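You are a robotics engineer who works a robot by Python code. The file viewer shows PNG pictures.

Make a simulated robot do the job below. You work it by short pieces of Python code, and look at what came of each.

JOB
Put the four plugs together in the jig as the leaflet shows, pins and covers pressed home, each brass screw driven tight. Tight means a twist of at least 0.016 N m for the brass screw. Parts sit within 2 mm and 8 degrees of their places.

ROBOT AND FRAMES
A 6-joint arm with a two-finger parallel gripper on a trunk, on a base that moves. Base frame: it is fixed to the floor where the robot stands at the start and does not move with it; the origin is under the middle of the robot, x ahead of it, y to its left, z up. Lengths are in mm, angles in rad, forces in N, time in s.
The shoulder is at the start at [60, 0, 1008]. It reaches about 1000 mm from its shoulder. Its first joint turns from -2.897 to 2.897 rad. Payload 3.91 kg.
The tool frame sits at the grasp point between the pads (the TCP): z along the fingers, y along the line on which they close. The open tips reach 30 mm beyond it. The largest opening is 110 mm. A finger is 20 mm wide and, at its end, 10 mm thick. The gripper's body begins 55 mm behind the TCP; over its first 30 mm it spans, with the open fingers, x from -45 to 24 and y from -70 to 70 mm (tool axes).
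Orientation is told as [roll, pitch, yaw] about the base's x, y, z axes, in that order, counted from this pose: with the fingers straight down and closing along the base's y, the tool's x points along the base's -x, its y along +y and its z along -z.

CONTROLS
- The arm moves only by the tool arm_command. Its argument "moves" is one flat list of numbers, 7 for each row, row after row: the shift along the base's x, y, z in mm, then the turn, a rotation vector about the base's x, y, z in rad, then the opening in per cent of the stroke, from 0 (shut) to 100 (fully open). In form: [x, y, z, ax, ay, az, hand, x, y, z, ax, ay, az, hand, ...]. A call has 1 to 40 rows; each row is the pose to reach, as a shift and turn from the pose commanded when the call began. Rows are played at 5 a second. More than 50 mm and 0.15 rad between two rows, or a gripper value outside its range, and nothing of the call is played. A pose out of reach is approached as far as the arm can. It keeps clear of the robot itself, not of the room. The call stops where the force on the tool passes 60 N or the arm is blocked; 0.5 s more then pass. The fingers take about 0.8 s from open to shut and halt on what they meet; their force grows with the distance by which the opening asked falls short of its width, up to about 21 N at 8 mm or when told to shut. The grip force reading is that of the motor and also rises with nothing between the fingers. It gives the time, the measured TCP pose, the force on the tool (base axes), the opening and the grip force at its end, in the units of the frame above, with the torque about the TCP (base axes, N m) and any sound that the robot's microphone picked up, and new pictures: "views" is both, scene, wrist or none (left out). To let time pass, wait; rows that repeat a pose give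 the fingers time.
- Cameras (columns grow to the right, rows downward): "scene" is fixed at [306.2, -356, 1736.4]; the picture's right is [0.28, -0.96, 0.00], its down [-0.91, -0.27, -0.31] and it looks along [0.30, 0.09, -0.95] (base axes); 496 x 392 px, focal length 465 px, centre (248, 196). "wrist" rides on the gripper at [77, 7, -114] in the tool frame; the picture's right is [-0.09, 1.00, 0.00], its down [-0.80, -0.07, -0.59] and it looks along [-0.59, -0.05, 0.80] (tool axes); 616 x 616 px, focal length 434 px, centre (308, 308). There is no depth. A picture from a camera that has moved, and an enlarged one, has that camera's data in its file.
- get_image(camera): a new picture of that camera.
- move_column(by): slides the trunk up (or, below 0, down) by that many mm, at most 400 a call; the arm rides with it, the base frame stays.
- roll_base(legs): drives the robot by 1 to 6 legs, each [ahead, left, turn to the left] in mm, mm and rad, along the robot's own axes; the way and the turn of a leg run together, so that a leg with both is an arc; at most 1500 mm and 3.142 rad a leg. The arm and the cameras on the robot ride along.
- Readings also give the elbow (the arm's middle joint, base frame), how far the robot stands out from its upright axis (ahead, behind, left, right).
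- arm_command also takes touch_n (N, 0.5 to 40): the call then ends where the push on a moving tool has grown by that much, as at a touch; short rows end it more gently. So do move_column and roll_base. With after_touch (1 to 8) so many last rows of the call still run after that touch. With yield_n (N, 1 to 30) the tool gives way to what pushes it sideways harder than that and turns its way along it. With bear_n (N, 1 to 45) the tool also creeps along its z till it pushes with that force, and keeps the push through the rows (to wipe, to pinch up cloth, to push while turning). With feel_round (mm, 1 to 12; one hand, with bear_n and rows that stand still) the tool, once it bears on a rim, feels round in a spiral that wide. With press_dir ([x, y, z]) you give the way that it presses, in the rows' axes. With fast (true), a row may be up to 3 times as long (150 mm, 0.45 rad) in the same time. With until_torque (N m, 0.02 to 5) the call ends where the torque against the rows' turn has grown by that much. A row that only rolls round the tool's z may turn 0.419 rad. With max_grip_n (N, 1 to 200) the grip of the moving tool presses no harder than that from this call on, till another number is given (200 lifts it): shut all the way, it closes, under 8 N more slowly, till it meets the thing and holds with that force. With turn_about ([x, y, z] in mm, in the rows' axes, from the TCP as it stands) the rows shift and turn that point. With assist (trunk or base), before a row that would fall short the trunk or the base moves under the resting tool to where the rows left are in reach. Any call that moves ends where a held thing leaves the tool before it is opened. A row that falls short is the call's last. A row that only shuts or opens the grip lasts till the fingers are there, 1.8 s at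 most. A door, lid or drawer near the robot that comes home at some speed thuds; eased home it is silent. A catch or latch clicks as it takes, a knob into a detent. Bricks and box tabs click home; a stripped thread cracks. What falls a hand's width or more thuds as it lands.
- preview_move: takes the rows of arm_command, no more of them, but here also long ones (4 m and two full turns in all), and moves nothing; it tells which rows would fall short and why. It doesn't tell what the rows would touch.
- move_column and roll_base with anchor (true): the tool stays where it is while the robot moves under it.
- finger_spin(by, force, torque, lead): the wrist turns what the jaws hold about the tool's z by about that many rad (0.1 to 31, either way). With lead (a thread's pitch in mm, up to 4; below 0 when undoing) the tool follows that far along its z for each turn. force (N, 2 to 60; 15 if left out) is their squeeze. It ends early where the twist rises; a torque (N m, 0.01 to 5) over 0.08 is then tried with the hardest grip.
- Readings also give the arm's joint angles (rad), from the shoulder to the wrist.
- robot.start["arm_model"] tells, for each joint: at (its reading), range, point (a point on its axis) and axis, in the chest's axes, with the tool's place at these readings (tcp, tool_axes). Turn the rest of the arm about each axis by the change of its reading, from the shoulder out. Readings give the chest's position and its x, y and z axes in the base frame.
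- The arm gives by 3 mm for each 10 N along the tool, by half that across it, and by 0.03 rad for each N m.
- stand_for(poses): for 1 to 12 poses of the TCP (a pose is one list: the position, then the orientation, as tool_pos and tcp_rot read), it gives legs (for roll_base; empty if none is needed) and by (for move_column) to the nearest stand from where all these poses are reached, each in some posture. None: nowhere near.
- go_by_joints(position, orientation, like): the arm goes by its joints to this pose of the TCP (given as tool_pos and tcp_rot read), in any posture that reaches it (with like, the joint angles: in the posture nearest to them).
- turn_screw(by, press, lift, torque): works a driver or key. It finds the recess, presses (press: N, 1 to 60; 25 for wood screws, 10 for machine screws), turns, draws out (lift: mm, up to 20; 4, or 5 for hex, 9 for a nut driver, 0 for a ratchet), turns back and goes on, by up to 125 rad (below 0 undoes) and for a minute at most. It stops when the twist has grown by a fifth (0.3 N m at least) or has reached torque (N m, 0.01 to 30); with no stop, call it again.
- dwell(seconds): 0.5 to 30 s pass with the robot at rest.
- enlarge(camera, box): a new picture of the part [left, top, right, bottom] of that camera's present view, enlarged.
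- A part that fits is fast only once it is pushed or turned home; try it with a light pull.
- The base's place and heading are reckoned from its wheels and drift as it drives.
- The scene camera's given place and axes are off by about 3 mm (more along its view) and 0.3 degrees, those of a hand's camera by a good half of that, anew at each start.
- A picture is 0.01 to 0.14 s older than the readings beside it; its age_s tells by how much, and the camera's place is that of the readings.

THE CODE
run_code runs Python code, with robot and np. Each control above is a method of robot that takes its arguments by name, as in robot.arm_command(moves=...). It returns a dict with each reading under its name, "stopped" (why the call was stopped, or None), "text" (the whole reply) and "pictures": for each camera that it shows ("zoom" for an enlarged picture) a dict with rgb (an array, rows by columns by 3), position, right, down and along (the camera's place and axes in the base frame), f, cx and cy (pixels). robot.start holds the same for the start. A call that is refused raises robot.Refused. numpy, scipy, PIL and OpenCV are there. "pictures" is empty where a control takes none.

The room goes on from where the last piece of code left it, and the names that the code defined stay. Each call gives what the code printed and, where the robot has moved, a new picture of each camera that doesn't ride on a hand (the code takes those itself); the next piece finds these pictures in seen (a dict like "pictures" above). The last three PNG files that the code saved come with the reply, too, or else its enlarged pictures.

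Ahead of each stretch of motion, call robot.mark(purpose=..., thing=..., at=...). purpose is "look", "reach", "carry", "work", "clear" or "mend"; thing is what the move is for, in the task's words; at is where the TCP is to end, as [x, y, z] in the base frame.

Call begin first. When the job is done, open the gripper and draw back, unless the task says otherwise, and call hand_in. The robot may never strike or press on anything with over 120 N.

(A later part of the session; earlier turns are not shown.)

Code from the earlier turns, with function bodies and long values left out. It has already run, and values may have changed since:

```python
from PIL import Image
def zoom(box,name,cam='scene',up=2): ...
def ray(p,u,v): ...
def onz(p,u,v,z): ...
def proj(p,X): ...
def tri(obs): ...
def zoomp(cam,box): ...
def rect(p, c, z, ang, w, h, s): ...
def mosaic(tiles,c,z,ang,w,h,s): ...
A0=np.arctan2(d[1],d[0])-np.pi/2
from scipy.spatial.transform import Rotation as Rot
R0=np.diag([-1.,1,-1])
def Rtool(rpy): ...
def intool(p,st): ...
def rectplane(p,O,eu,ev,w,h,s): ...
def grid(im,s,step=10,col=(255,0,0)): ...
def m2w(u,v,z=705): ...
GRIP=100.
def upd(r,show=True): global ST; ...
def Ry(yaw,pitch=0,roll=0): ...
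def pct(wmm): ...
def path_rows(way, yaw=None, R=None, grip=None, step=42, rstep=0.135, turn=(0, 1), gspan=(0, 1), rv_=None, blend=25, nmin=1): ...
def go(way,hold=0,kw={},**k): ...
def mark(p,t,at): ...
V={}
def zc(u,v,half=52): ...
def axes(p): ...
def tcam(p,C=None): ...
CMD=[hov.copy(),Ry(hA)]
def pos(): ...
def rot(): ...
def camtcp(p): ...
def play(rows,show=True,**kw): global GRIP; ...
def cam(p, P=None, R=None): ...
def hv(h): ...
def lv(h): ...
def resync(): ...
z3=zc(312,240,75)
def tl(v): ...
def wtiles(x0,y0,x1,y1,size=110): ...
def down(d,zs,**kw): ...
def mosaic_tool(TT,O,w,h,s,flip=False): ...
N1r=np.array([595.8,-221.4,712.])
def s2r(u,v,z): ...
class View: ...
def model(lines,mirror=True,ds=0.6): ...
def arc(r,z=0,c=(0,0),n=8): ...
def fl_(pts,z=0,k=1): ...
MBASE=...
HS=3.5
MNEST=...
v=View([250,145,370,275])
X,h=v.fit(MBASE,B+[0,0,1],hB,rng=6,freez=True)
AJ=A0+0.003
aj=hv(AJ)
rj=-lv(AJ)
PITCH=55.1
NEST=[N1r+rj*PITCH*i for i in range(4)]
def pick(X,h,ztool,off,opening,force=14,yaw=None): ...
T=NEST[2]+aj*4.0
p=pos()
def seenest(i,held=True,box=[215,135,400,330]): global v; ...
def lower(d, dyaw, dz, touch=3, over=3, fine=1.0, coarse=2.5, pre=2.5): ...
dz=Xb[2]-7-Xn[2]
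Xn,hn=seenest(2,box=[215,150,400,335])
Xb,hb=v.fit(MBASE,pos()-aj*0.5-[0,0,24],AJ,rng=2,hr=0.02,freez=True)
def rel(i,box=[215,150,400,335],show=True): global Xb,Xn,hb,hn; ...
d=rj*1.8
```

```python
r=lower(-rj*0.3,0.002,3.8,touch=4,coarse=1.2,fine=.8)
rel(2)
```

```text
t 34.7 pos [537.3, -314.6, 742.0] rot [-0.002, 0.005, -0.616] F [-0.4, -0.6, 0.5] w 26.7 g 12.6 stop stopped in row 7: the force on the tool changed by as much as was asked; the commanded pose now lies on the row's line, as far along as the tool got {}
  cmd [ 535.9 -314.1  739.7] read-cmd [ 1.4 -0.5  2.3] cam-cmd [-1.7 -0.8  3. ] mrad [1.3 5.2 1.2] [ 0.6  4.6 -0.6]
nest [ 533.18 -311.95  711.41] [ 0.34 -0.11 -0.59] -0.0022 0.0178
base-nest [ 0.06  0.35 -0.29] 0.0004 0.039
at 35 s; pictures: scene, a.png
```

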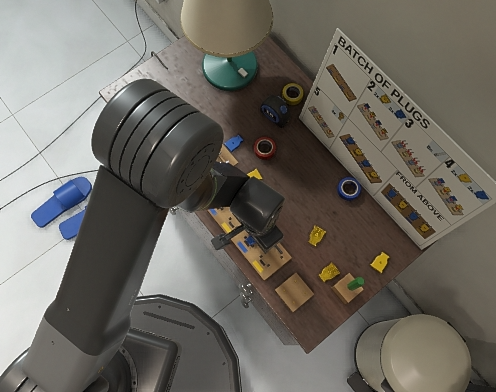

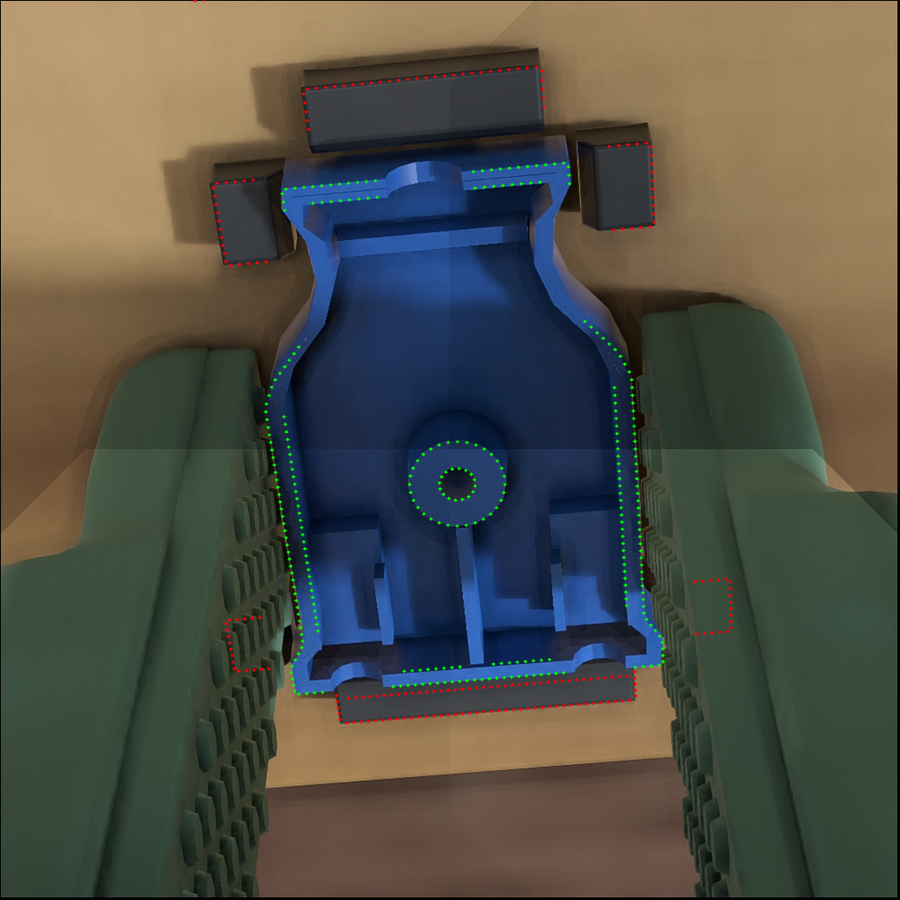

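```python
def release(wmm,thing):
    mark('clear',thing,pos()+[0,0,30])
    return play([[0,0,0,0,0,0,pct(wmm)],[0,0,0,0,0,0,pct(wmm)]],show=False)
release(35,'blue base')
hY=A0+0.351
B=s2r(1032,324,707); G=B+hv(hY)*1
mark('reach','yellow base',[G[0],G[1],731])
p=pos()
r=go([p+[0,0,32],[G[0],G[1],770],[G[0],G[1],750]],yaw=hY,turn=(0.2,0.9),grip=pct(42),gspan=(0.3,0.7),step=30)
v=View([245,150,375,285])
X,h=v.fit(MBASE,B,hY,rng=5,freez=True);print(X,h,v.sc,X-B,h-hY)
v.show('a.png',800)
```

```text
t 37.8 pos [578.4, -443.9, 749.5] rot [-0.002, 0.003, -0.26] F [0.3, -0.6, 0.8] w 41.9 g 0.0 stop None {}
  cmd [ 578.1 -442.9  750. ] read-cmd [ 0.3 -1.  -0.5] cam-cmd [-0.8 -2.5  0.5] mrad [-1.2  3.4  0.2] [-1.7  2.8  0.6]
[ 577.21013711 -442.42641936  707.31011501] -0.24943225657585252 0.04061619393588194 [0.04728842 0.23558818 0.31011501] 0.010737897184350392
at 38 s; pictures: scene, a.png
```

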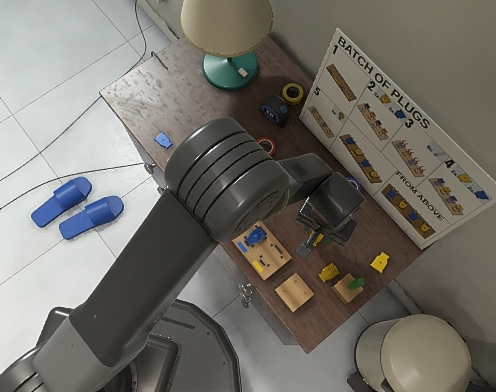

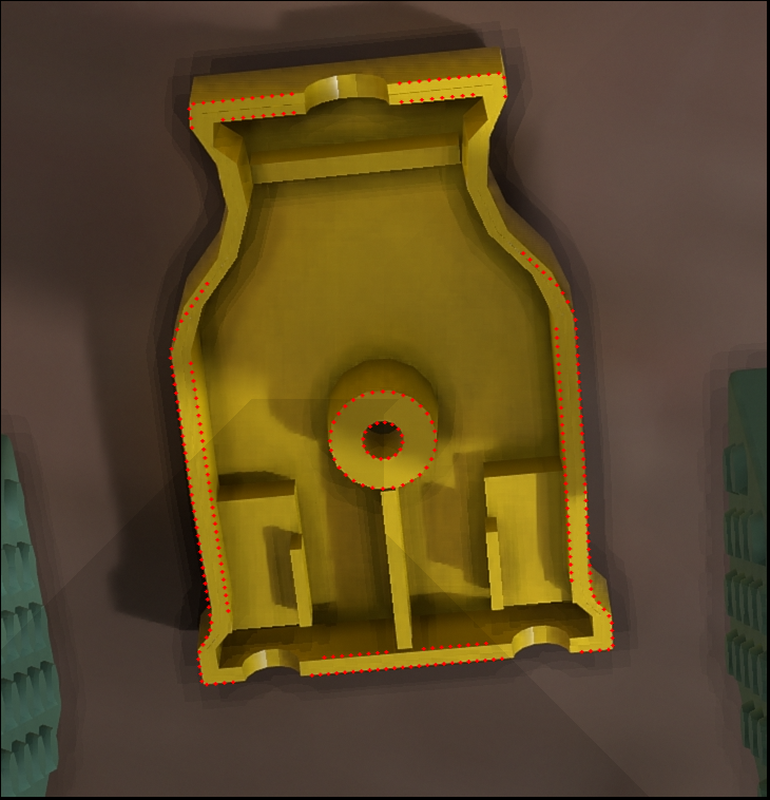

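```python
w=robot.get_image(camera='wrist')['pictures']['wrist'];Image.fromarray(w['rgb']).save('w.png');V['yA']=cam(w)
try:
    B2=s2r(1195,391,707);u,vv=proj(cam(w),B2);print(u,vv)
    v2=View([max(u-70,0),max(vv-70,0),u+70,vv+70]);X2,h2=v2.fit(MBASE,B2,A0-0.056,rng=4,freez=True);print(X2,X2-B2,h2-A0,v2.sc)
except Exception as e: print(e)
sz=zoomp('scene',[290,180,373,260]);Image.fromarray(sz['rgb']).resize((992,784),Image.LANCZOS).save('b.png')
r=pick(X,h,24,1.0,38)
T=NEST[1]+aj*3.7;T[2]=747.5
mark('carry','yellow base',[T[0],T[1],742])
p=pos()
r=go([p+[0,0,35],T+[0,0,20],T],yaw=AJ-0.005,turn=(0.2,0.85),step=30)
rel(1)
```

```text
91.14952649658073 71.112492384582
[ 504.71114256 -489.19309667  707.1666985 ] [0.71826977 0.33103959 0.1666985 ] -0.05398125433039824 0.033478156019384066
t 39.7 pos [577.9, -443.1, 731.1] rot [0.0, -0.003, -0.253] F [-0.3, -0.7, 0.7] w 27.0 g 12.3 stop None {'mean force': [-0.02, 0.15, -0.14]}
  cmd [ 578.2 -442.7  731.3] read-cmd [-0.3 -0.4 -0.2] cam-cmd [ 0.5 -1.6  1.6] mrad [-0.7 -2.9 -3.6] [-2.3 -4.4 -0.1]
t 41.8 pos [567.4, -268.6, 748.1] rot [-0.002, 0.005, -0.617] F [-0.4, 0.4, 0.6] w 27.0 g 12.8 stop None {}
  cmd [ 567.4 -268.7  747.5] read-cmd [0.  0.1 0.6] cam-cmd [-0.5 -0.5  1. ] mrad [ 1.3  5.2 -3.8] [-0.3  3.  -3.6]
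nest [ 564.31 -266.85  712.13] [-0.01 -0.23  0.13] 0.0025 0.0206
base-nest [-0.6  -0.03  3.83] 0.0128 0.0396
at 42 s; pictures: scene, w.png, b.png, a.png
```

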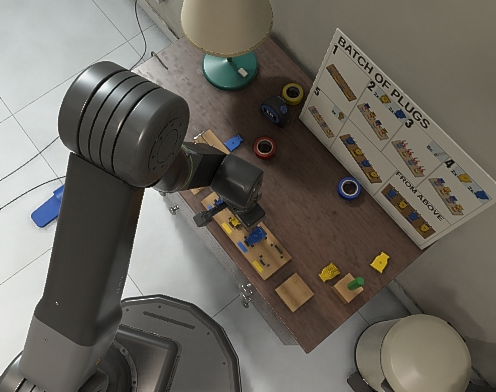

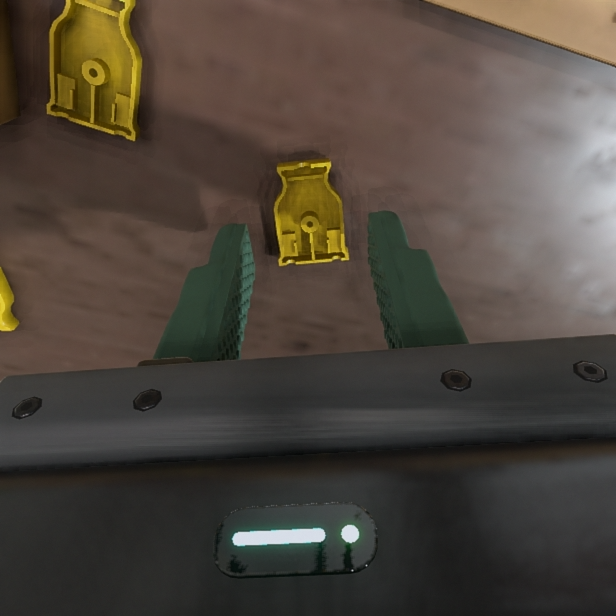

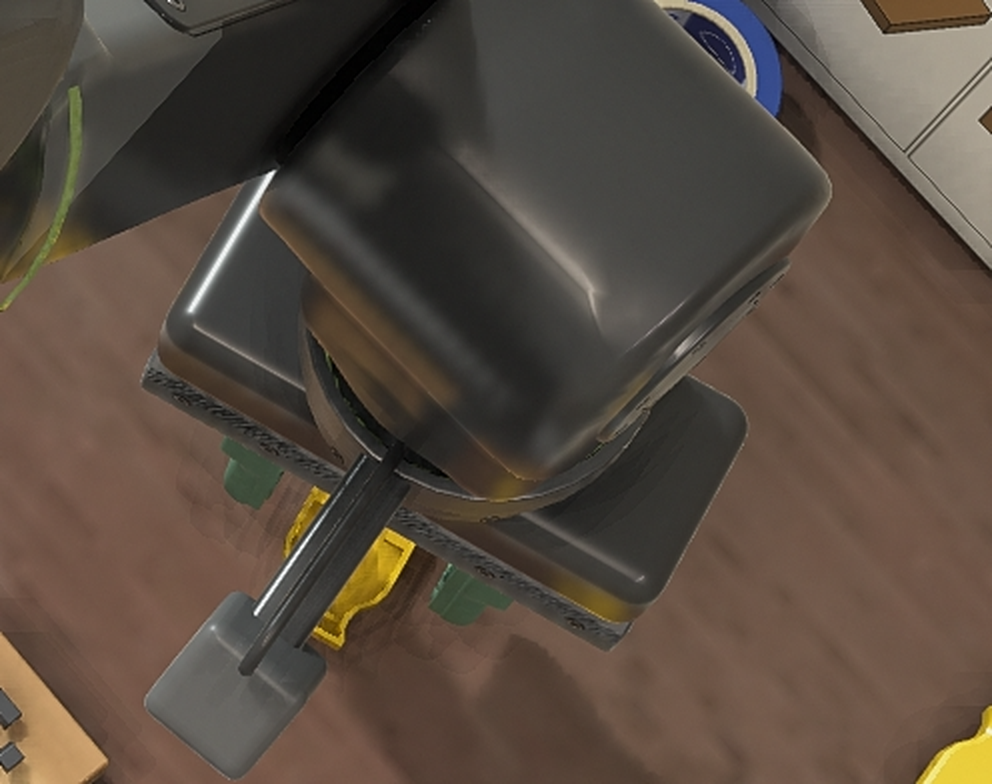

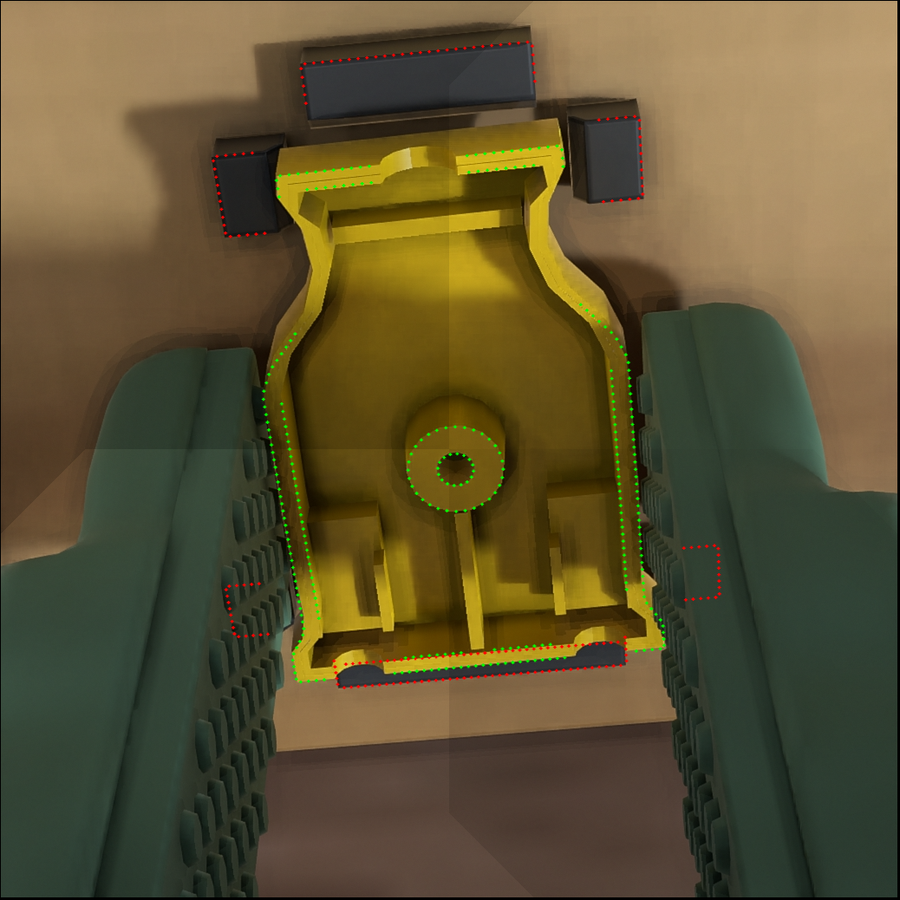

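```python
d=Xn+aj*3.0-Xb
r=lower(d*0.8,hn-hb,3.8,touch=4,coarse=1.2,fine=.8)
rel(1)
```

```text
t 43.7 pos [568.1, -268.7, 743.3] rot [-0.001, 0.003, -0.625] F [0.1, -0.6, 2.4] w 27.0 g 12.2 stop stopped in row 7: the force on the tool changed by as much as was asked; the commanded pose now lies on the row's line, as far along as the tool got {}
  cmd [ 567.7 -269.   740.7] read-cmd [0.4 0.3 2.6] cam-cmd [ 0.3 -1.   3.5] mrad [0.9 3.  0.9] [0.2 1.2 0.9]
nest [ 564.34 -267.08  712.14] [ 0.02 -0.46  0.14] -0.0023 0.0182
base-nest [-0.29 -0.19 -0.38] 0.0043 0.0396
at 44 s; pictures: scene, a.png
```

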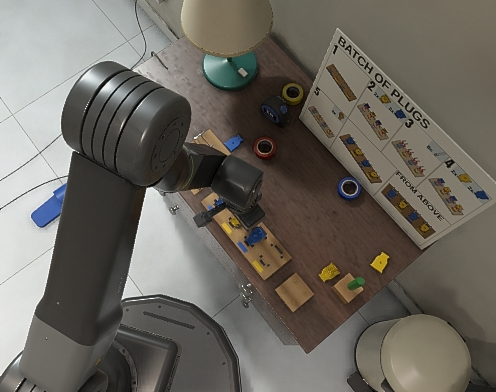

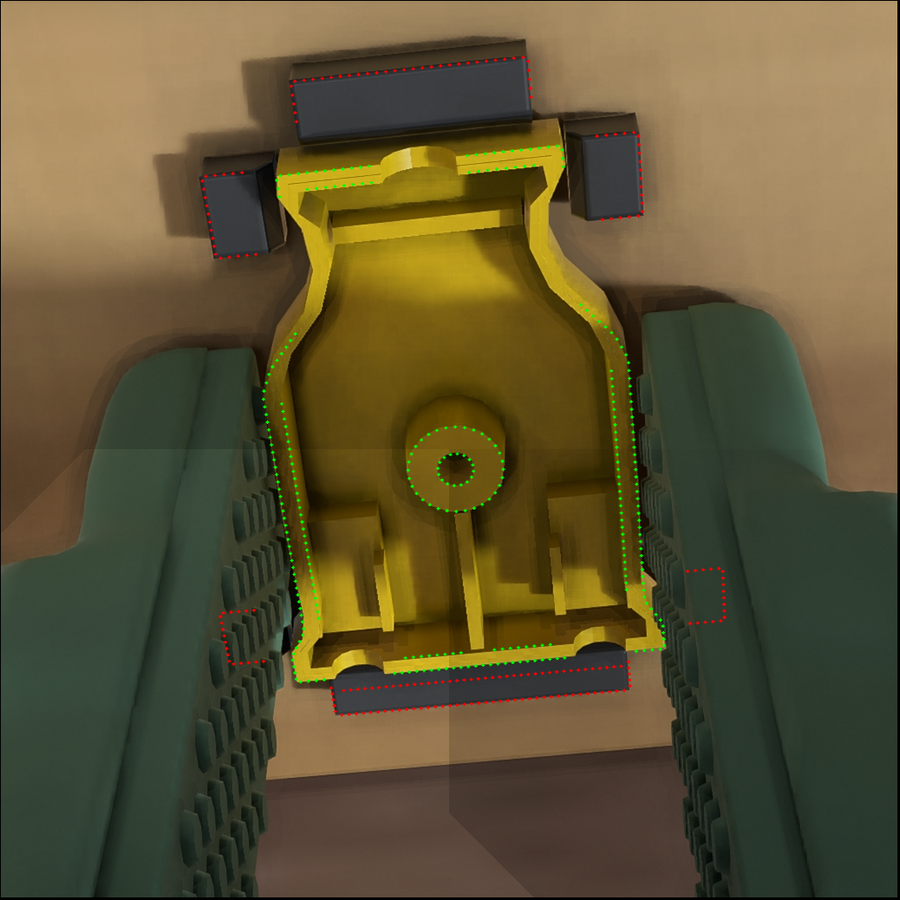

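```python
release(35,'yellow base')
SD=s2r(1294,389.5,705);print('driver',SD,(SD-X2)@rj,(SD-X2)@aj)
print('block corner',onz(V['yA'],16,121,700)-SD,[(onz(V['yA'],16,121,700)-SD)@k for k in (aj,rj)])
LEAN=np.radians(7)
def endgrip(X,h,zc):
    R=Ry(h-np.pi/2,-LEAN);Rm=R.as_matrix()@R0
    tip=X-hv(h)*3.0+lv(h)*4.5;tip[2]=X[2]-6.7+zc
    return tip-Rm[:,2]*30,R
G,Rg=endgrip(X2,h2,2.8)
mark('reach','yellow base',G)
p=pos()
rows=path_rows([p+[0,0,32],G+lv(h2)*70+[0,0,45],G+lv(h2)*12+[0,0,32],G+[0,0,20]],R=Rg,turn=(0.12,0.72),grip=pct(54),gspan=(0.2,0.6),step=30)
print(len(rows),robot.preview_move(moves=[float(x) for q in rows for x in q])['text'])
# clearance of the gripper's body from the screwdriver along the rows
def clearance(rows,pt,zmax,rad):
    out=[]
    bx=np.array([[x,y,z] for x in np.linspace(-45,24,8) for y in np.linspace(-70,70,15) for z in(-55,-70,-85,-100)]+[[47*np.cos(t),47*np.sin(t),z] for t in np.linspace(0,6.28,24) for z in(-100,-120,-140)]+[[x,y,z] for x in(60,80,100) for y in(-10,25) for z in(-105,-135)])
    for q in rows:
        Rm=(Rot.from_rotvec(q[3:6])*rot()).as_matrix()@R0;P=pos()+q[:3]+bx@Rm.T
        dd=np.hypot(np.maximum(np.linalg.norm(P[:,:2]-pt[:2],axis=1)-rad,0),np.maximum(P[:,2]-zmax,0));out.append(round(dd.min()))
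    return out
cl=clearance(rows,SD,853,9.5);print(cl)
assert min(cl)>=7
r=play(rows,touch_n=None) if False else play(rows)
v=View([225,150,395,290])
X,h=v.fit(MBASE,X2,h2,rng=4,freez=True);print(X,h,v.sc,X-X2,h-h2)
v.show('a.png',900)
sz=zoomp('scene',[300,235,400,315]);Image.fromarray(sz['rgb']).resize((992,784),Image.LANCZOS).save('b.png')
```

```text
driver [ 476.92102299 -530.25215403  705.        ] 49.575307283579384 0.6525674363460509
block corner [30.9062137   3.03080894 -5.        ] [np.float64(23.632868884105974), np.float64(-20.146149919359033)]
23 every row is in reach
[188, 188, 186, 177, 166, 155, 145, 136, 128, 123, 118, 113, 106, 96, 85, 73, 61, 50, 39, 30, 22, 15, 10]
t 49.7 pos [508.1, -482.7, 751.8] rot [-0.001, -0.122, -2.238] F [0.1, -0.2, -0.8] w 54.1 g 0.0 stop None {}
  cmd [ 507.4 -480.9  753. ] read-cmd [ 0.7 -1.8 -1.2] cam-cmd [ 0.6 -1.3  1.8] mrad [ 0.7  0.7 -2.2] [ 0.1  3.7 -1.9]
[ 504.36289459 -490.53866415  707.15736147] -0.6642052354719481 0.04140249411392926 [-0.34824797 -1.34556748 -0.00933703] 0.0009461726186530406
at 50 s; pictures: scene, a.png, b.png
```

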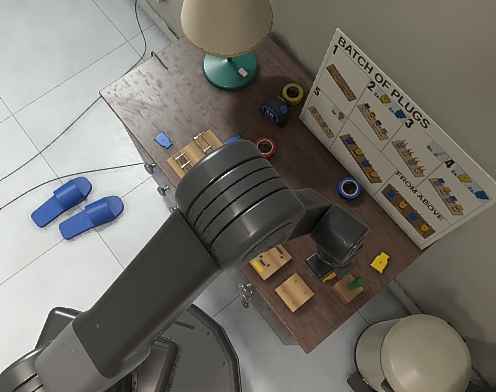

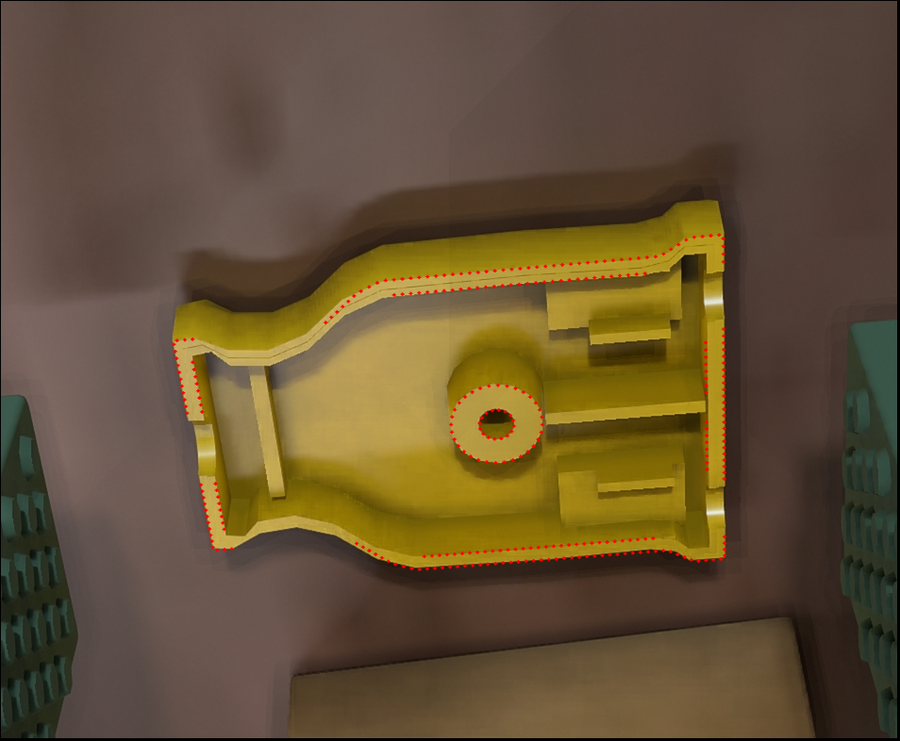

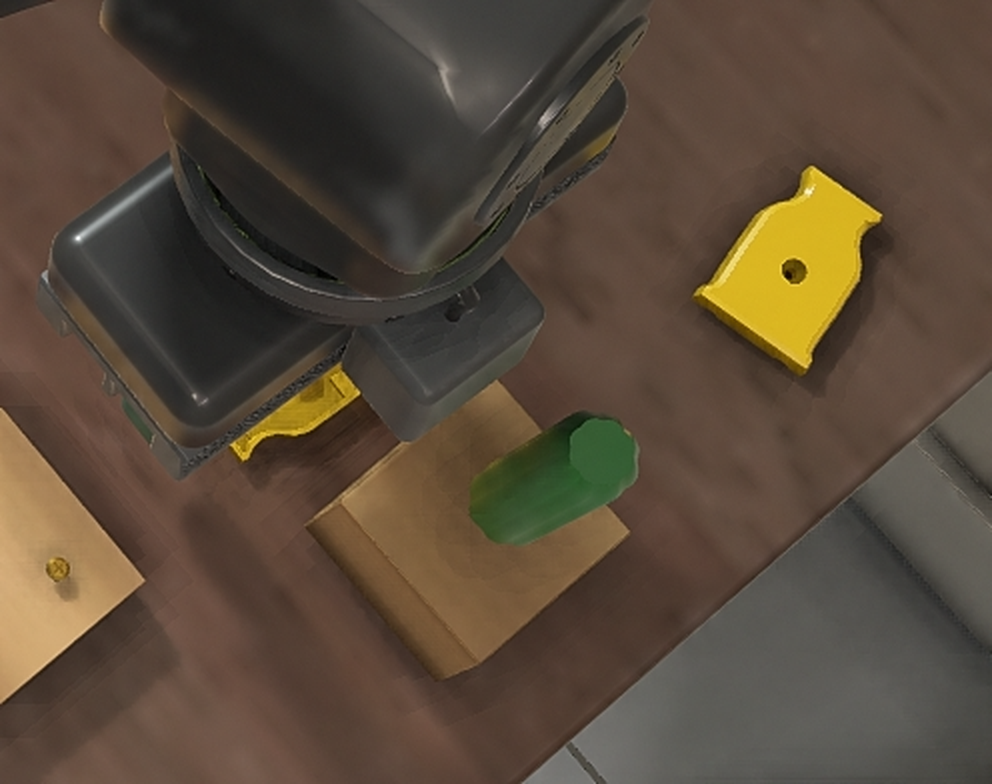

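```python
G,Rg=endgrip(X,h,2.8)
rows=path_rows([G+[0,0,8],G],R=Rg,grip=pct(50),step=12,turn=(0,.7),gspan=(0,.6))
rows+=[rows[-1]]+[rows[-1][:6]+[0]]
r=play(rows,max_grip_n=14)
v=View([225,170,395,310])
Xb,hb=v.fit(MBASE,X,h,rng=3,freez=True);print(Xb-X,hb-h,v.sc)
v.show('b.png',900)
Bt=NEST[3]+aj*3.0;Bt[2]=712+6.7+5.5
T=pos()+(Bt-Xb);
mark('carry','yellow base',T-[0,0,4])
p=pos();dy=AJ-hb
T=Bt+Rot.from_rotvec([0,0,dy]).apply(p-Xb)
r=go([p+[0,0,30]-rj*6,T+[0,0,18],T],rv_=np.array([0,0,dy]),turn=(0.3,0.85),step=30)
def rel2(i):
    global Xn,hn,Xb,hb,v
    v=View([200,150,440,320])
    Xn,hn=v.fit(MNEST,NEST[i],AJ,rng=3,hr=0.02,freez=True);print('nest',np.round(Xn-NEST[i],2),round(hn-AJ,4),round(v.sc,4))
    Xb,hb=v.fit(MBASE,pos()+boff,AJ,rng=2,hr=0.02,freez=True);print('base-nest',np.round([(Xb-Xn)@aj-3,(Xb-Xn)@rj,(Xb-Xn)[2]-6.7],2),round(hb-hn,4),round(v.sc,4))
    v.show('a.png',1200)
boff=Bt-T
rel2(3)
```

```text
t 51.6 pos [506.2, -482.3, 733.7] rot [0.001, -0.128, -2.237] F [0.3, -0.2, 2.5] w 40.8 g 12.4 stop None {'mean force': [0.12, -0.1, 0.5]}
  cmd [ 507.  -482.3  733. ] read-cmd [-0.8 -0.   0.7] cam-cmd [-1.1  0.4  0.9] mrad [-5.2  2.8 -1.9] [-3.8  4.6 -2.2]
[-0.04534439  0.0225015  -0.89671344] 0.001935805883596875 0.040594322833634976
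t 53.4 pos [504.7, -350.2, 750.6] rot [-0.001, -0.122, -2.181] F [-0.7, -0.6, 0.1] w 40.8 g 12.5 stop None {}
  cmd [ 506.1 -350.4  751. ] read-cmd [-1.4  0.2 -0.4] cam-cmd [-1.4 -0.6  0.5] mrad [ 0.7  0.7 -0.2] [0.9 3.  0.9]
nest [-0.28 -1.   -2.25] -0.0059 0.016
base-nest [-0.32 -0.96  7.72] 0.005 0.0404
at 53 s; pictures: scene, b.png, a.png
```

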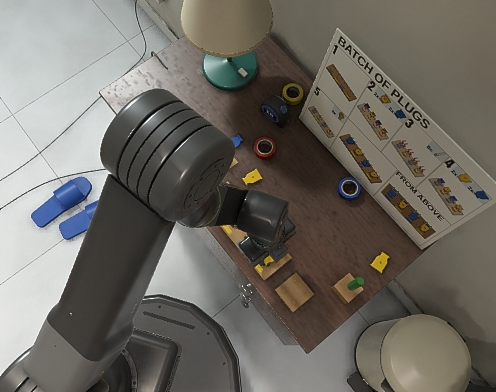

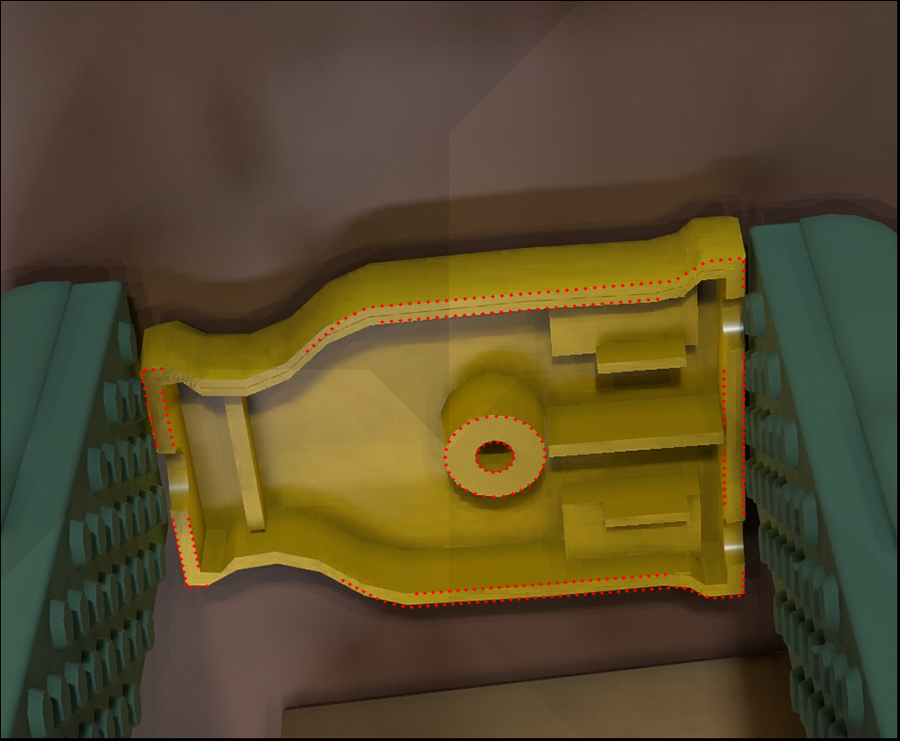

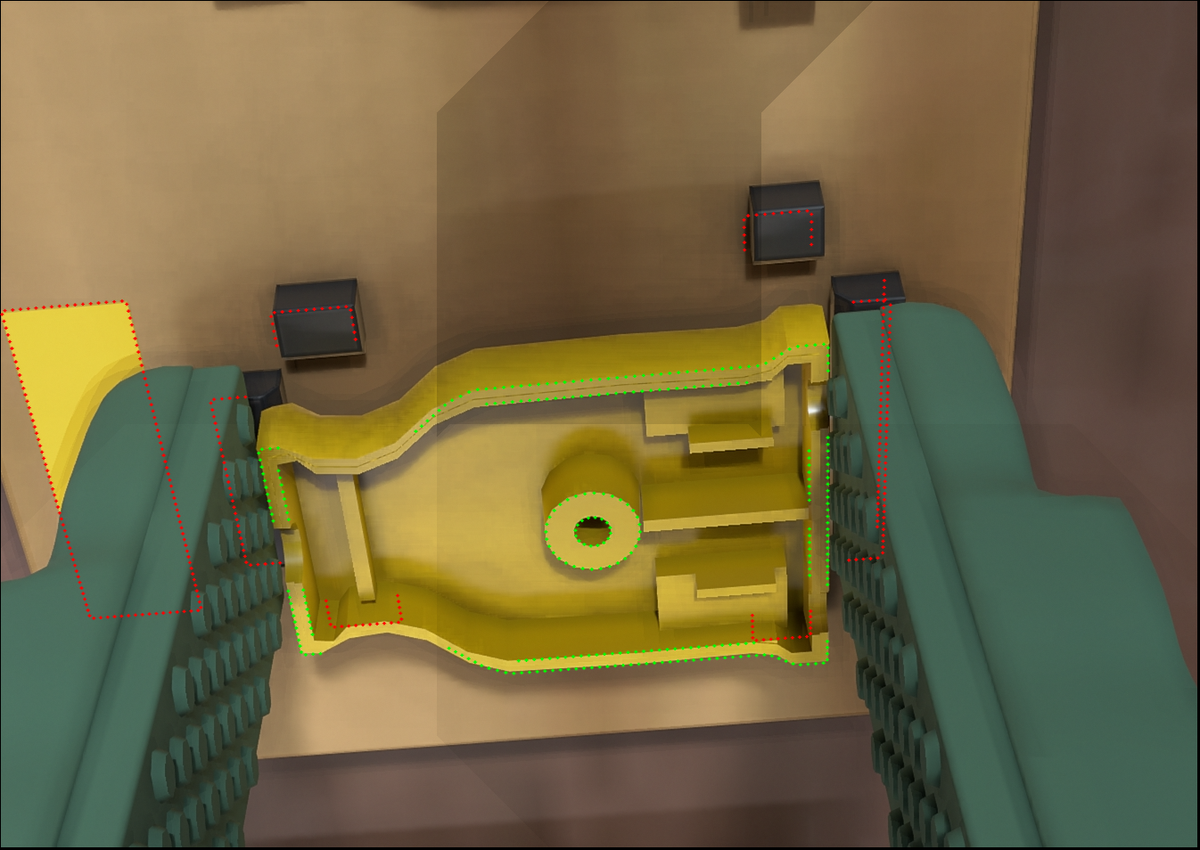

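```python
from scipy.optimize import least_squares
def ptfit(v,pts,X0,h0,fixz=None):
    M=np.array([p[0] for p in pts],float);uv=np.array([p[1] for p in pts],float)/v.ks
    def f(q):
        c,n=np.cos(q[3]),np.sin(q[3]);X=M@np.array([[c,n,0],[-n,c,0],[0,0,1]])+q[:3]
        e=(proj(v.p,X)-uv).ravel()
        return e if fixz is None else np.r_[e,(q[2]-fixz)*100]
    o=least_squares(f,np.r_[X0,h0]);print('res',np.round(o.fun,1));return o.x[:3],o.x[3]
pts=[((15,19.6,0),(750,186)),((19.8,19.6,0),(822,181)),((-19.8,14.9,0),(277,285)),((-13.9,14.9,0),(357,279)),((-40.5,14.85,0),(3,311)),((-31,14.85,0),(126,301)),((20.7,11.9,0),(831,276)),((25.6,11.9,0),(900,271))]
Xn,hn=ptfit(v,pts,NEST[3],AJ);print(Xn-NEST[3],hn-AJ)
print('base-nest',np.round([(Xb-Xn)@aj-3,(Xb-Xn)@rj,(Xb-Xn)[2]-6.7],2),round(hb-hn,4))
```

```text
res [ 2.   0.7 -2.7 -0.3  1.   1.6  0.8  0.7 -2.8 -0.3  1.6 -1.3  1.  -0.2
 -1.  -0.9]
[ 1.24913541 -0.18087688  0.07147226] -0.0014095523579457092
base-nest [-1.11  0.58  5.4 ] 0.0005
at 53 s; pictures: none, as the robot has not moved
```

```python
d=Xn+aj*3.0-Xb
r=play([[d[0]*.9,d[1]*.9,-1.6,0,0,0,GRIP]])
MNESTL=model([[(15,19.6,0),(19.8,19.6,0)],[(15,19.6,HS),(19.8,19.6,HS)],[(15,19.6,HS),(15,16.6,HS)],[(19.8,19.6,HS),(19.8,16.6,HS)],[(-19.8,14.9,0),(-13.9,14.9,0)],[(-19.8,14.9,HS),(-13.9,14.9,HS)],[(-19.8,14.9,HS),(-19.8,11.8,HS)],[(-13.9,14.9,HS),(-13.9,11.8,HS)],[(-31,10,0),(-31,14.85,0),(-40.5,14.85,0),(-40.5,5,0)],[(20.9,11.9,0),(25.5,11.9,0)],[(34.9,10,0),(34.9,35,0)]],mirror=False,ds=.4)
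def rel2(i):
    global Xn,hn,Xb,hb,v
    v=View([200,150,440,320])
    Xn,hn=v.fit(MNESTL,NEST[i],AJ,rng=3,hr=0.02,freez=True,zr=1.5);print('nest',np.round(Xn-NEST[i],2),round(hn-AJ,4),round(v.sc,4))
    Xb,hb=v.fit(MBASE,pos()+boff,AJ,rng=2,hr=0.02,freez=True);print('base-nest',np.round([(Xb-Xn)@aj-3,(Xb-Xn)@rj,(Xb-Xn)[2]-6.7],2),round(hb-hn,4),round(v.sc,4))
    v.show('a.png',1200)
rel2(3)
```

```text
t 53.9 pos [506.0, -349.2, 748.9] rot [-0.001, -0.122, -2.183] F [-0.4, 0.2, -0.4] w 40.8 g 12.6 stop None {}
  cmd [ 507.2 -350.5  749.4] read-cmd [-1.2  1.3 -0.5] cam-cmd [-1.6  0.6  0.1] mrad [ 0.7  0.7 -2.2] [1.2 3.2 1.4]
nest [ 0.65 -0.47 -0.6 ] -0.0002 0.0375
base-nest [ 0.22 -0.53  4.47] -0.0002 0.0405
at 54 s; pictures: scene, a.png
```

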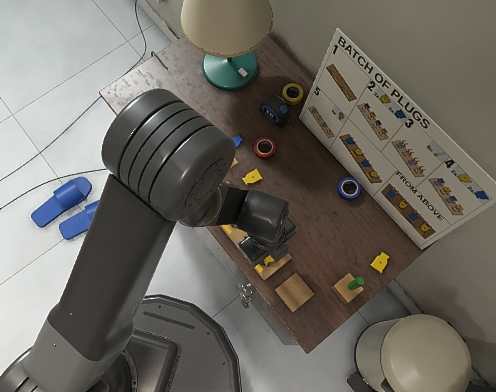

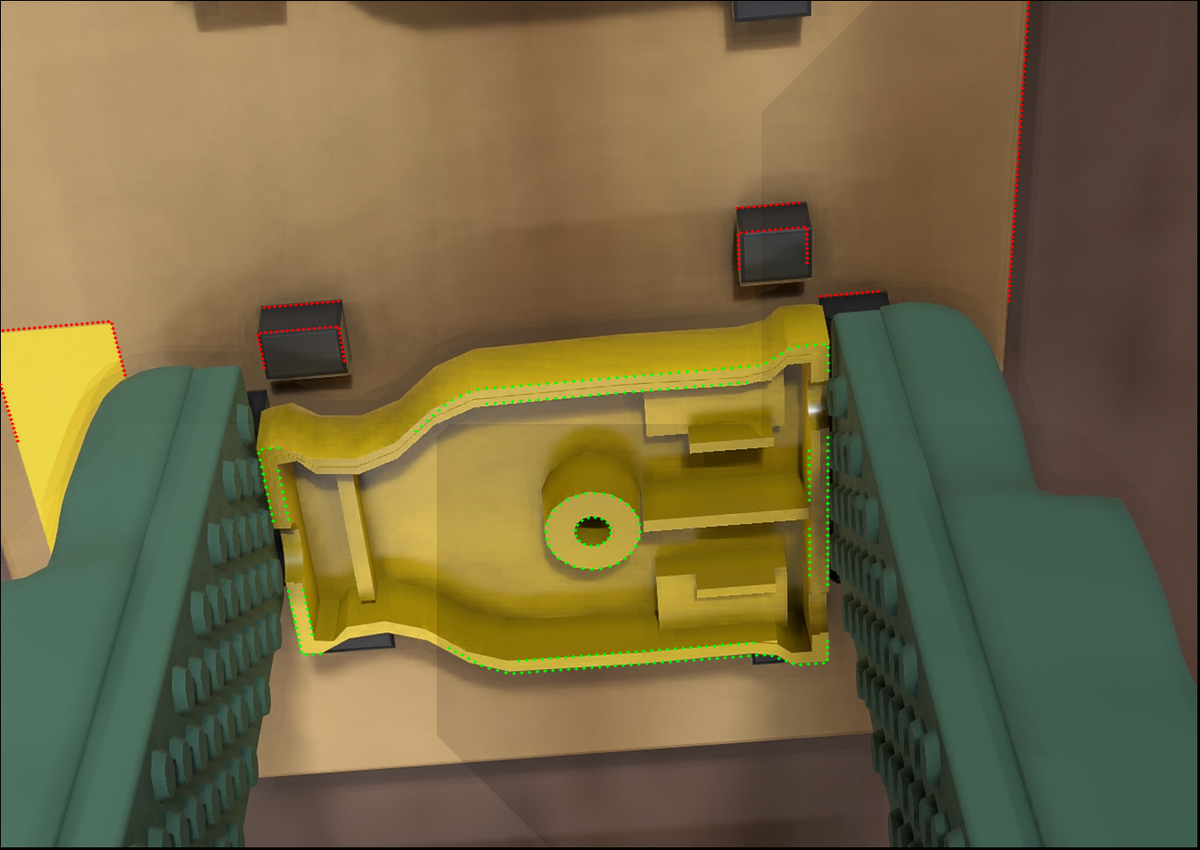

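```python
r=lower(rj*0.2,0,4.0,touch=3,coarse=1.2,fine=.7,over=2.5)
rel2(3)
```

```text
t 55.7 pos [507.5, -351.0, 746.7] rot [-0.003, -0.12, -2.183] F [-1.4, 2.5, 0.0] w 40.8 g 12.6 stop stopped in row 6: the force on the tool changed by as much as was asked; the commanded pose now lies on the row's line, as far along as the tool got {}
  cmd [ 507.1 -350.7  743.3] read-cmd [ 0.4 -0.3  3.4] cam-cmd [ 0.  -0.6  4.1] mrad [ 3.5  1.2 -2.5] [1.9 4.8 0. ]
nest [ 0.26 -0.42 -1.28] -0.0013 0.0358
base-nest [ 0.56 -0.51  2.3 ] -0.0006 0.0405
at 56 s; pictures: scene, a.png
```

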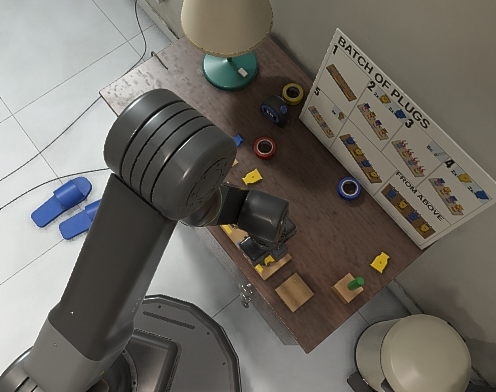

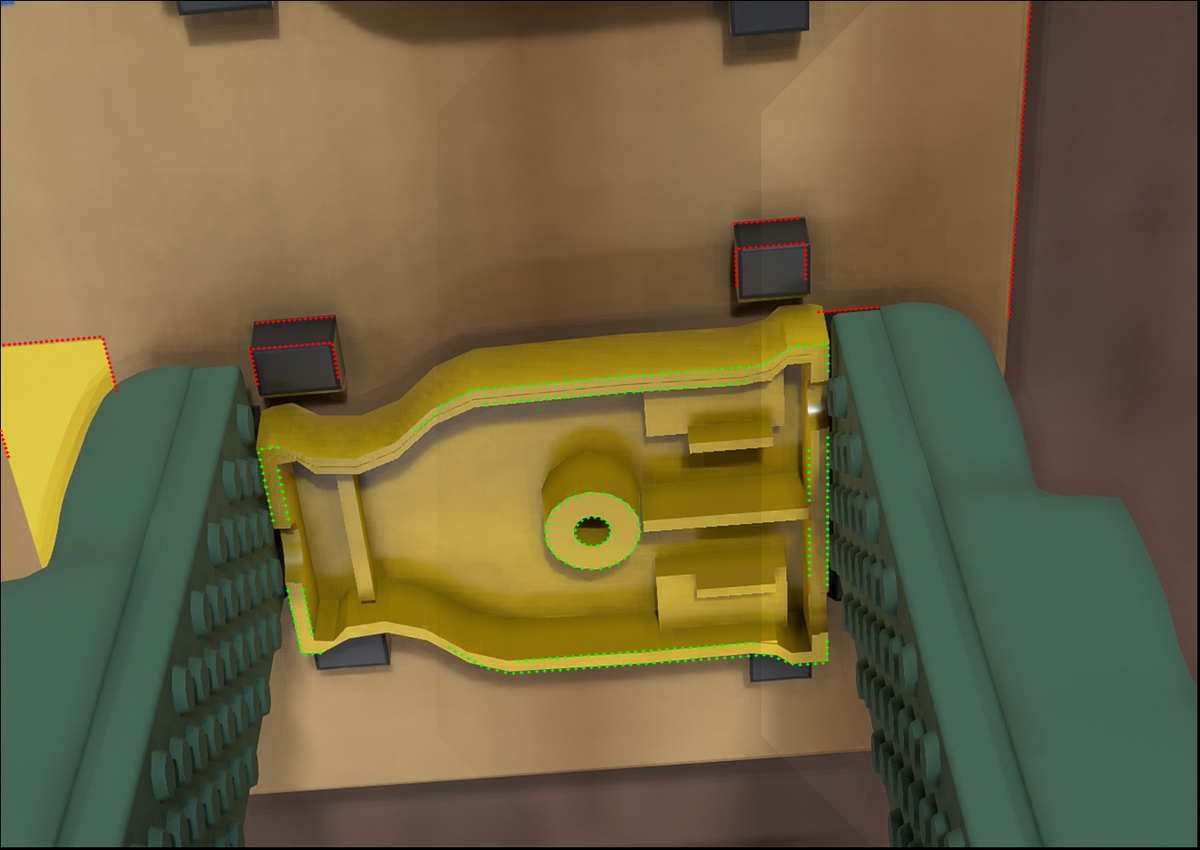

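```python
r=lower(-aj*0.5+rj*0.15,0,1.6,touch=4,coarse=.5,fine=.5,over=1.6)
rel2(3)
```

```text
t 57.1 pos [507.1, -351.0, 746.9] rot [0.0, -0.122, -2.183] F [-0.2, -0.3, 0.1] w 40.8 g 12.1 stop stopped in row 5: the force on the tool changed by as much as was asked; the commanded pose now lies on the row's line, as far along as the tool got {}
  cmd [ 506.6 -350.5  743.5] read-cmd [ 0.5 -0.5  3.4] cam-cmd [-1.9  0.1  4.8] mrad [ 0.1 -0.1 -2.1] [0.2 3.  1. ]
nest [ 0.04 -0.2  -0.83] -0.0002 0.036
base-nest [ 0.37 -0.31  2.43] -0.0005 0.0405
at 57 s; pictures: scene, a.png
```

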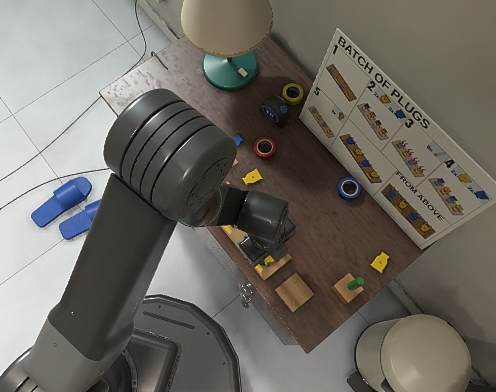

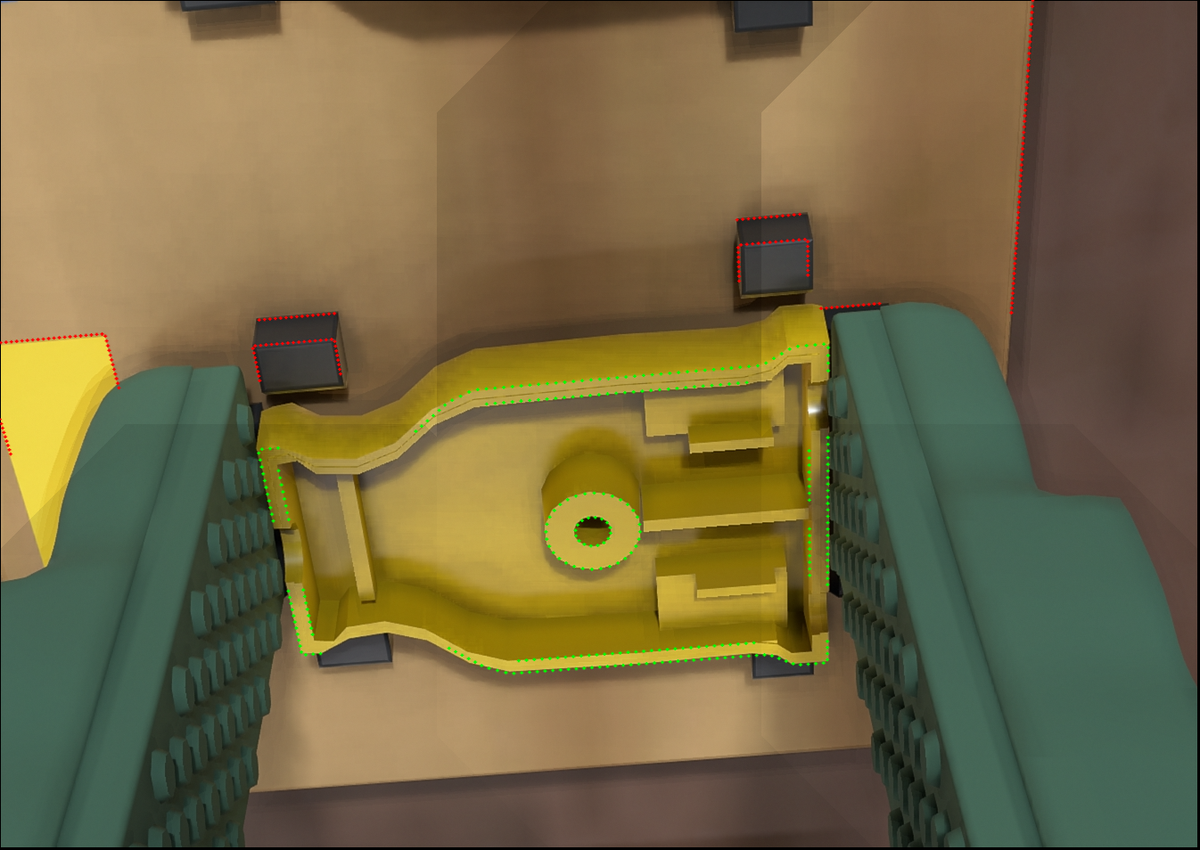

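```python
mark('clear','yellow base',pos()+[0,0,30])
r=play([[0,0,0.4,0,0,0,pct(45)],[0,0,0.6,0,0,0,pct(48)],[0,0,0.6,0,0,0,pct(48)]])
boff=boff-[0,0,2]
rel2(3)
```

```text
t 58.3 pos [505.7, -349.3, 745.6] rot [-0.003, -0.12, -2.181] F [-0.5, -1.1, -1.0] w 48.2 g 0.1 stop None {}
  cmd [ 506.6 -350.5  747.7] read-cmd [-0.9  1.2 -2.1] cam-cmd [-2.2  0.2  0.7] mrad [ 3.5  1.2 -0.5] [2.7 5.3 2.5]
nest [ 0.5  -0.29 -0.35] -0.0032 0.0363
base-nest [ 0.49 -0.12  1.03] 0.0 0.0411
at 58 s; pictures: scene, a.png
```

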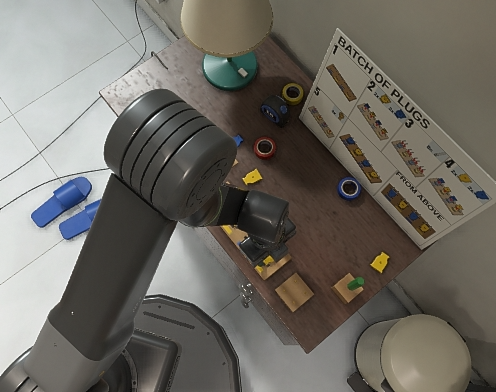

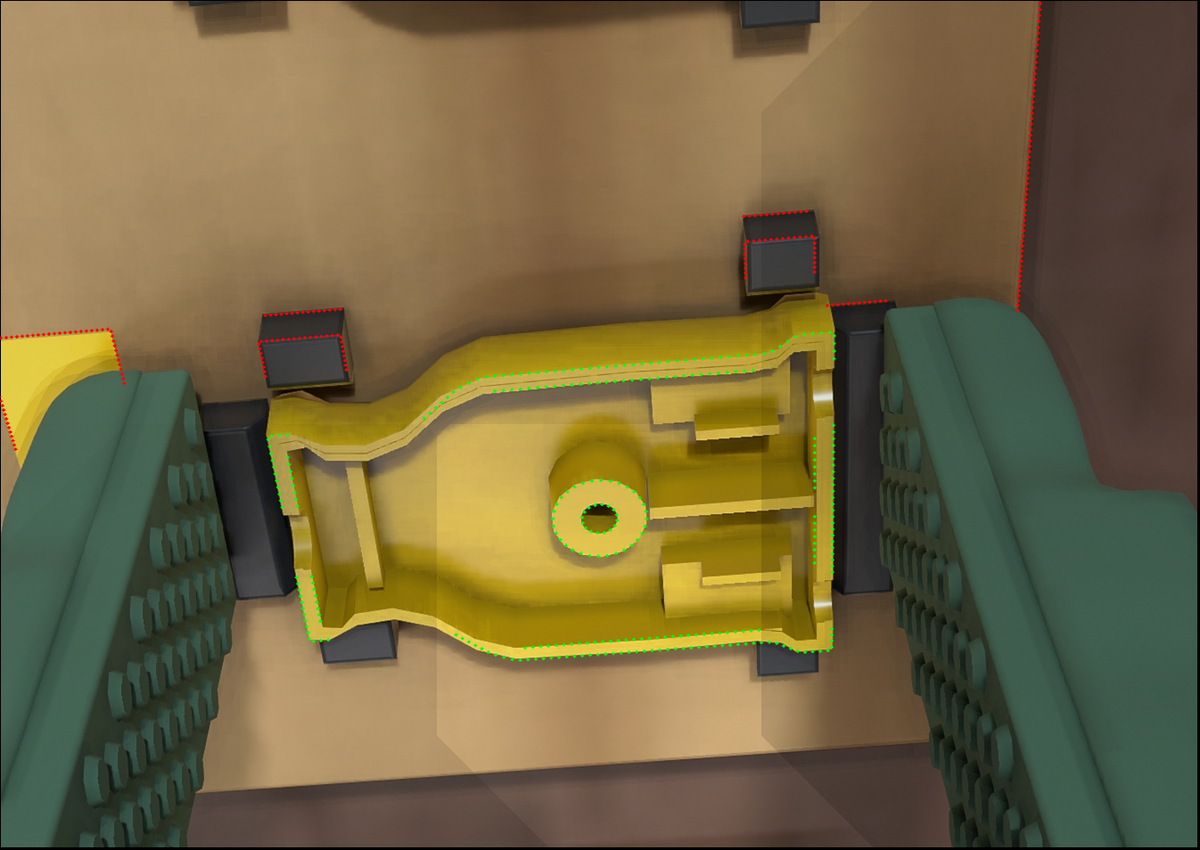

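```python
def inobj(p,X,h,tool=False):
    c,n=np.cos(h),np.sin(h);s=-1 if tool else 1
    Rm=np.array([[c,-n*s,0],[n,c*s,0],[0,0,s]]);q=dict(p)
    q['position']=Rm.T@(p['position']-X)
    for k in('right','down','along'): q[k]=Rm.T@p[k]
    return q
v3=View(None,size=150,tiles=[z3]);X3,h3=v3.fit(MBASE,np.array([0.4,-0.8,23.3]),0,rng=2,hr=.02,freez=True,tool=True);print(X3,h3,v3.sc)
o3=inobj(v3.t,X3,h3,True);os_=inobj(v.p,Xb,hb);print(o3['position'],os_['position'])
k=v.ks
for nm,a,b in [('L plat rear',(416,600),(654,423)),('L rib rear in',(404,533),(697,441)),('L rib front in',(394,430),(779,436)),('L plat front',(395,388),(790,413)),('R plat rear',(719,573),(662,566)),('R rib rear in',(709,535),(702,577)),('R rib rear out',(726,534),(703,586)),('R rib front in',(701,402),(780,572)),('R rib front out',(719,400),(780,581))]:
    X,e=tri([(o3,a[0]/2,a[1]/2),(os_,b[0]/k,b[1]/k)]);print(nm,np.round(X,2),e)
zz=zc(345,235,52);Image.fromarray(zz['rgb']).resize((1232,1232),Image.LANCZOS).save('b.png')
im=v.raw['rgb'];c=[int(x/k) for x in(600,300,880,680)]
Image.fromarray(im[c[1]:c[3],c[0]:c[2]]).resize((840,1140),Image.LANCZOS).save('a.png')
```

```text
[ 0.30113963 -0.80325165 23.27966141] -0.00601366777859179 0.04034508355744371
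[ 74.25720601  -7.14993641 135.27966141] [  2.26457847  95.87069239 130.38998276]
L plat rear [ 4.46  6.53 -2.29] [array([-0.1, -0.1]), array([-0.1,  0.1])]
L rib rear in [ 7.89  6.21 -0.66] [array([4. , 5.4]), array([ 6.4, -5.9])]
L rib front in [13.36  6.21  0.09] [array([0.4, 0.5]), array([ 0.6, -0.5])]
L plat front [14.25  6.28 -2.42] [array([-1. , -1.3]), array([-1.6,  1.4])]
R plat rear [ 4.46 -6.52 -2.29] [array([0.3, 0.4]), array([ 0.4, -0.4])]
R rib rear in [ 7.37 -6.22 -0.13] [array([0. , 0.1]), array([ 0.1, -0.1])]
R rib rear out [ 7.42 -6.94  0.05] [array([0.2, 0.2]), array([ 0.2, -0.2])]
R rib front in [13.3  -6.34 -0.18] [array([0.1, 0.2]), array([ 0.2, -0.2])]
R rib front out [13.31 -7.1  -0.09] [array([0.4, 0.6]), array([ 0.7, -0.6])]
at 58 s; pictures: b.png, a.png
```

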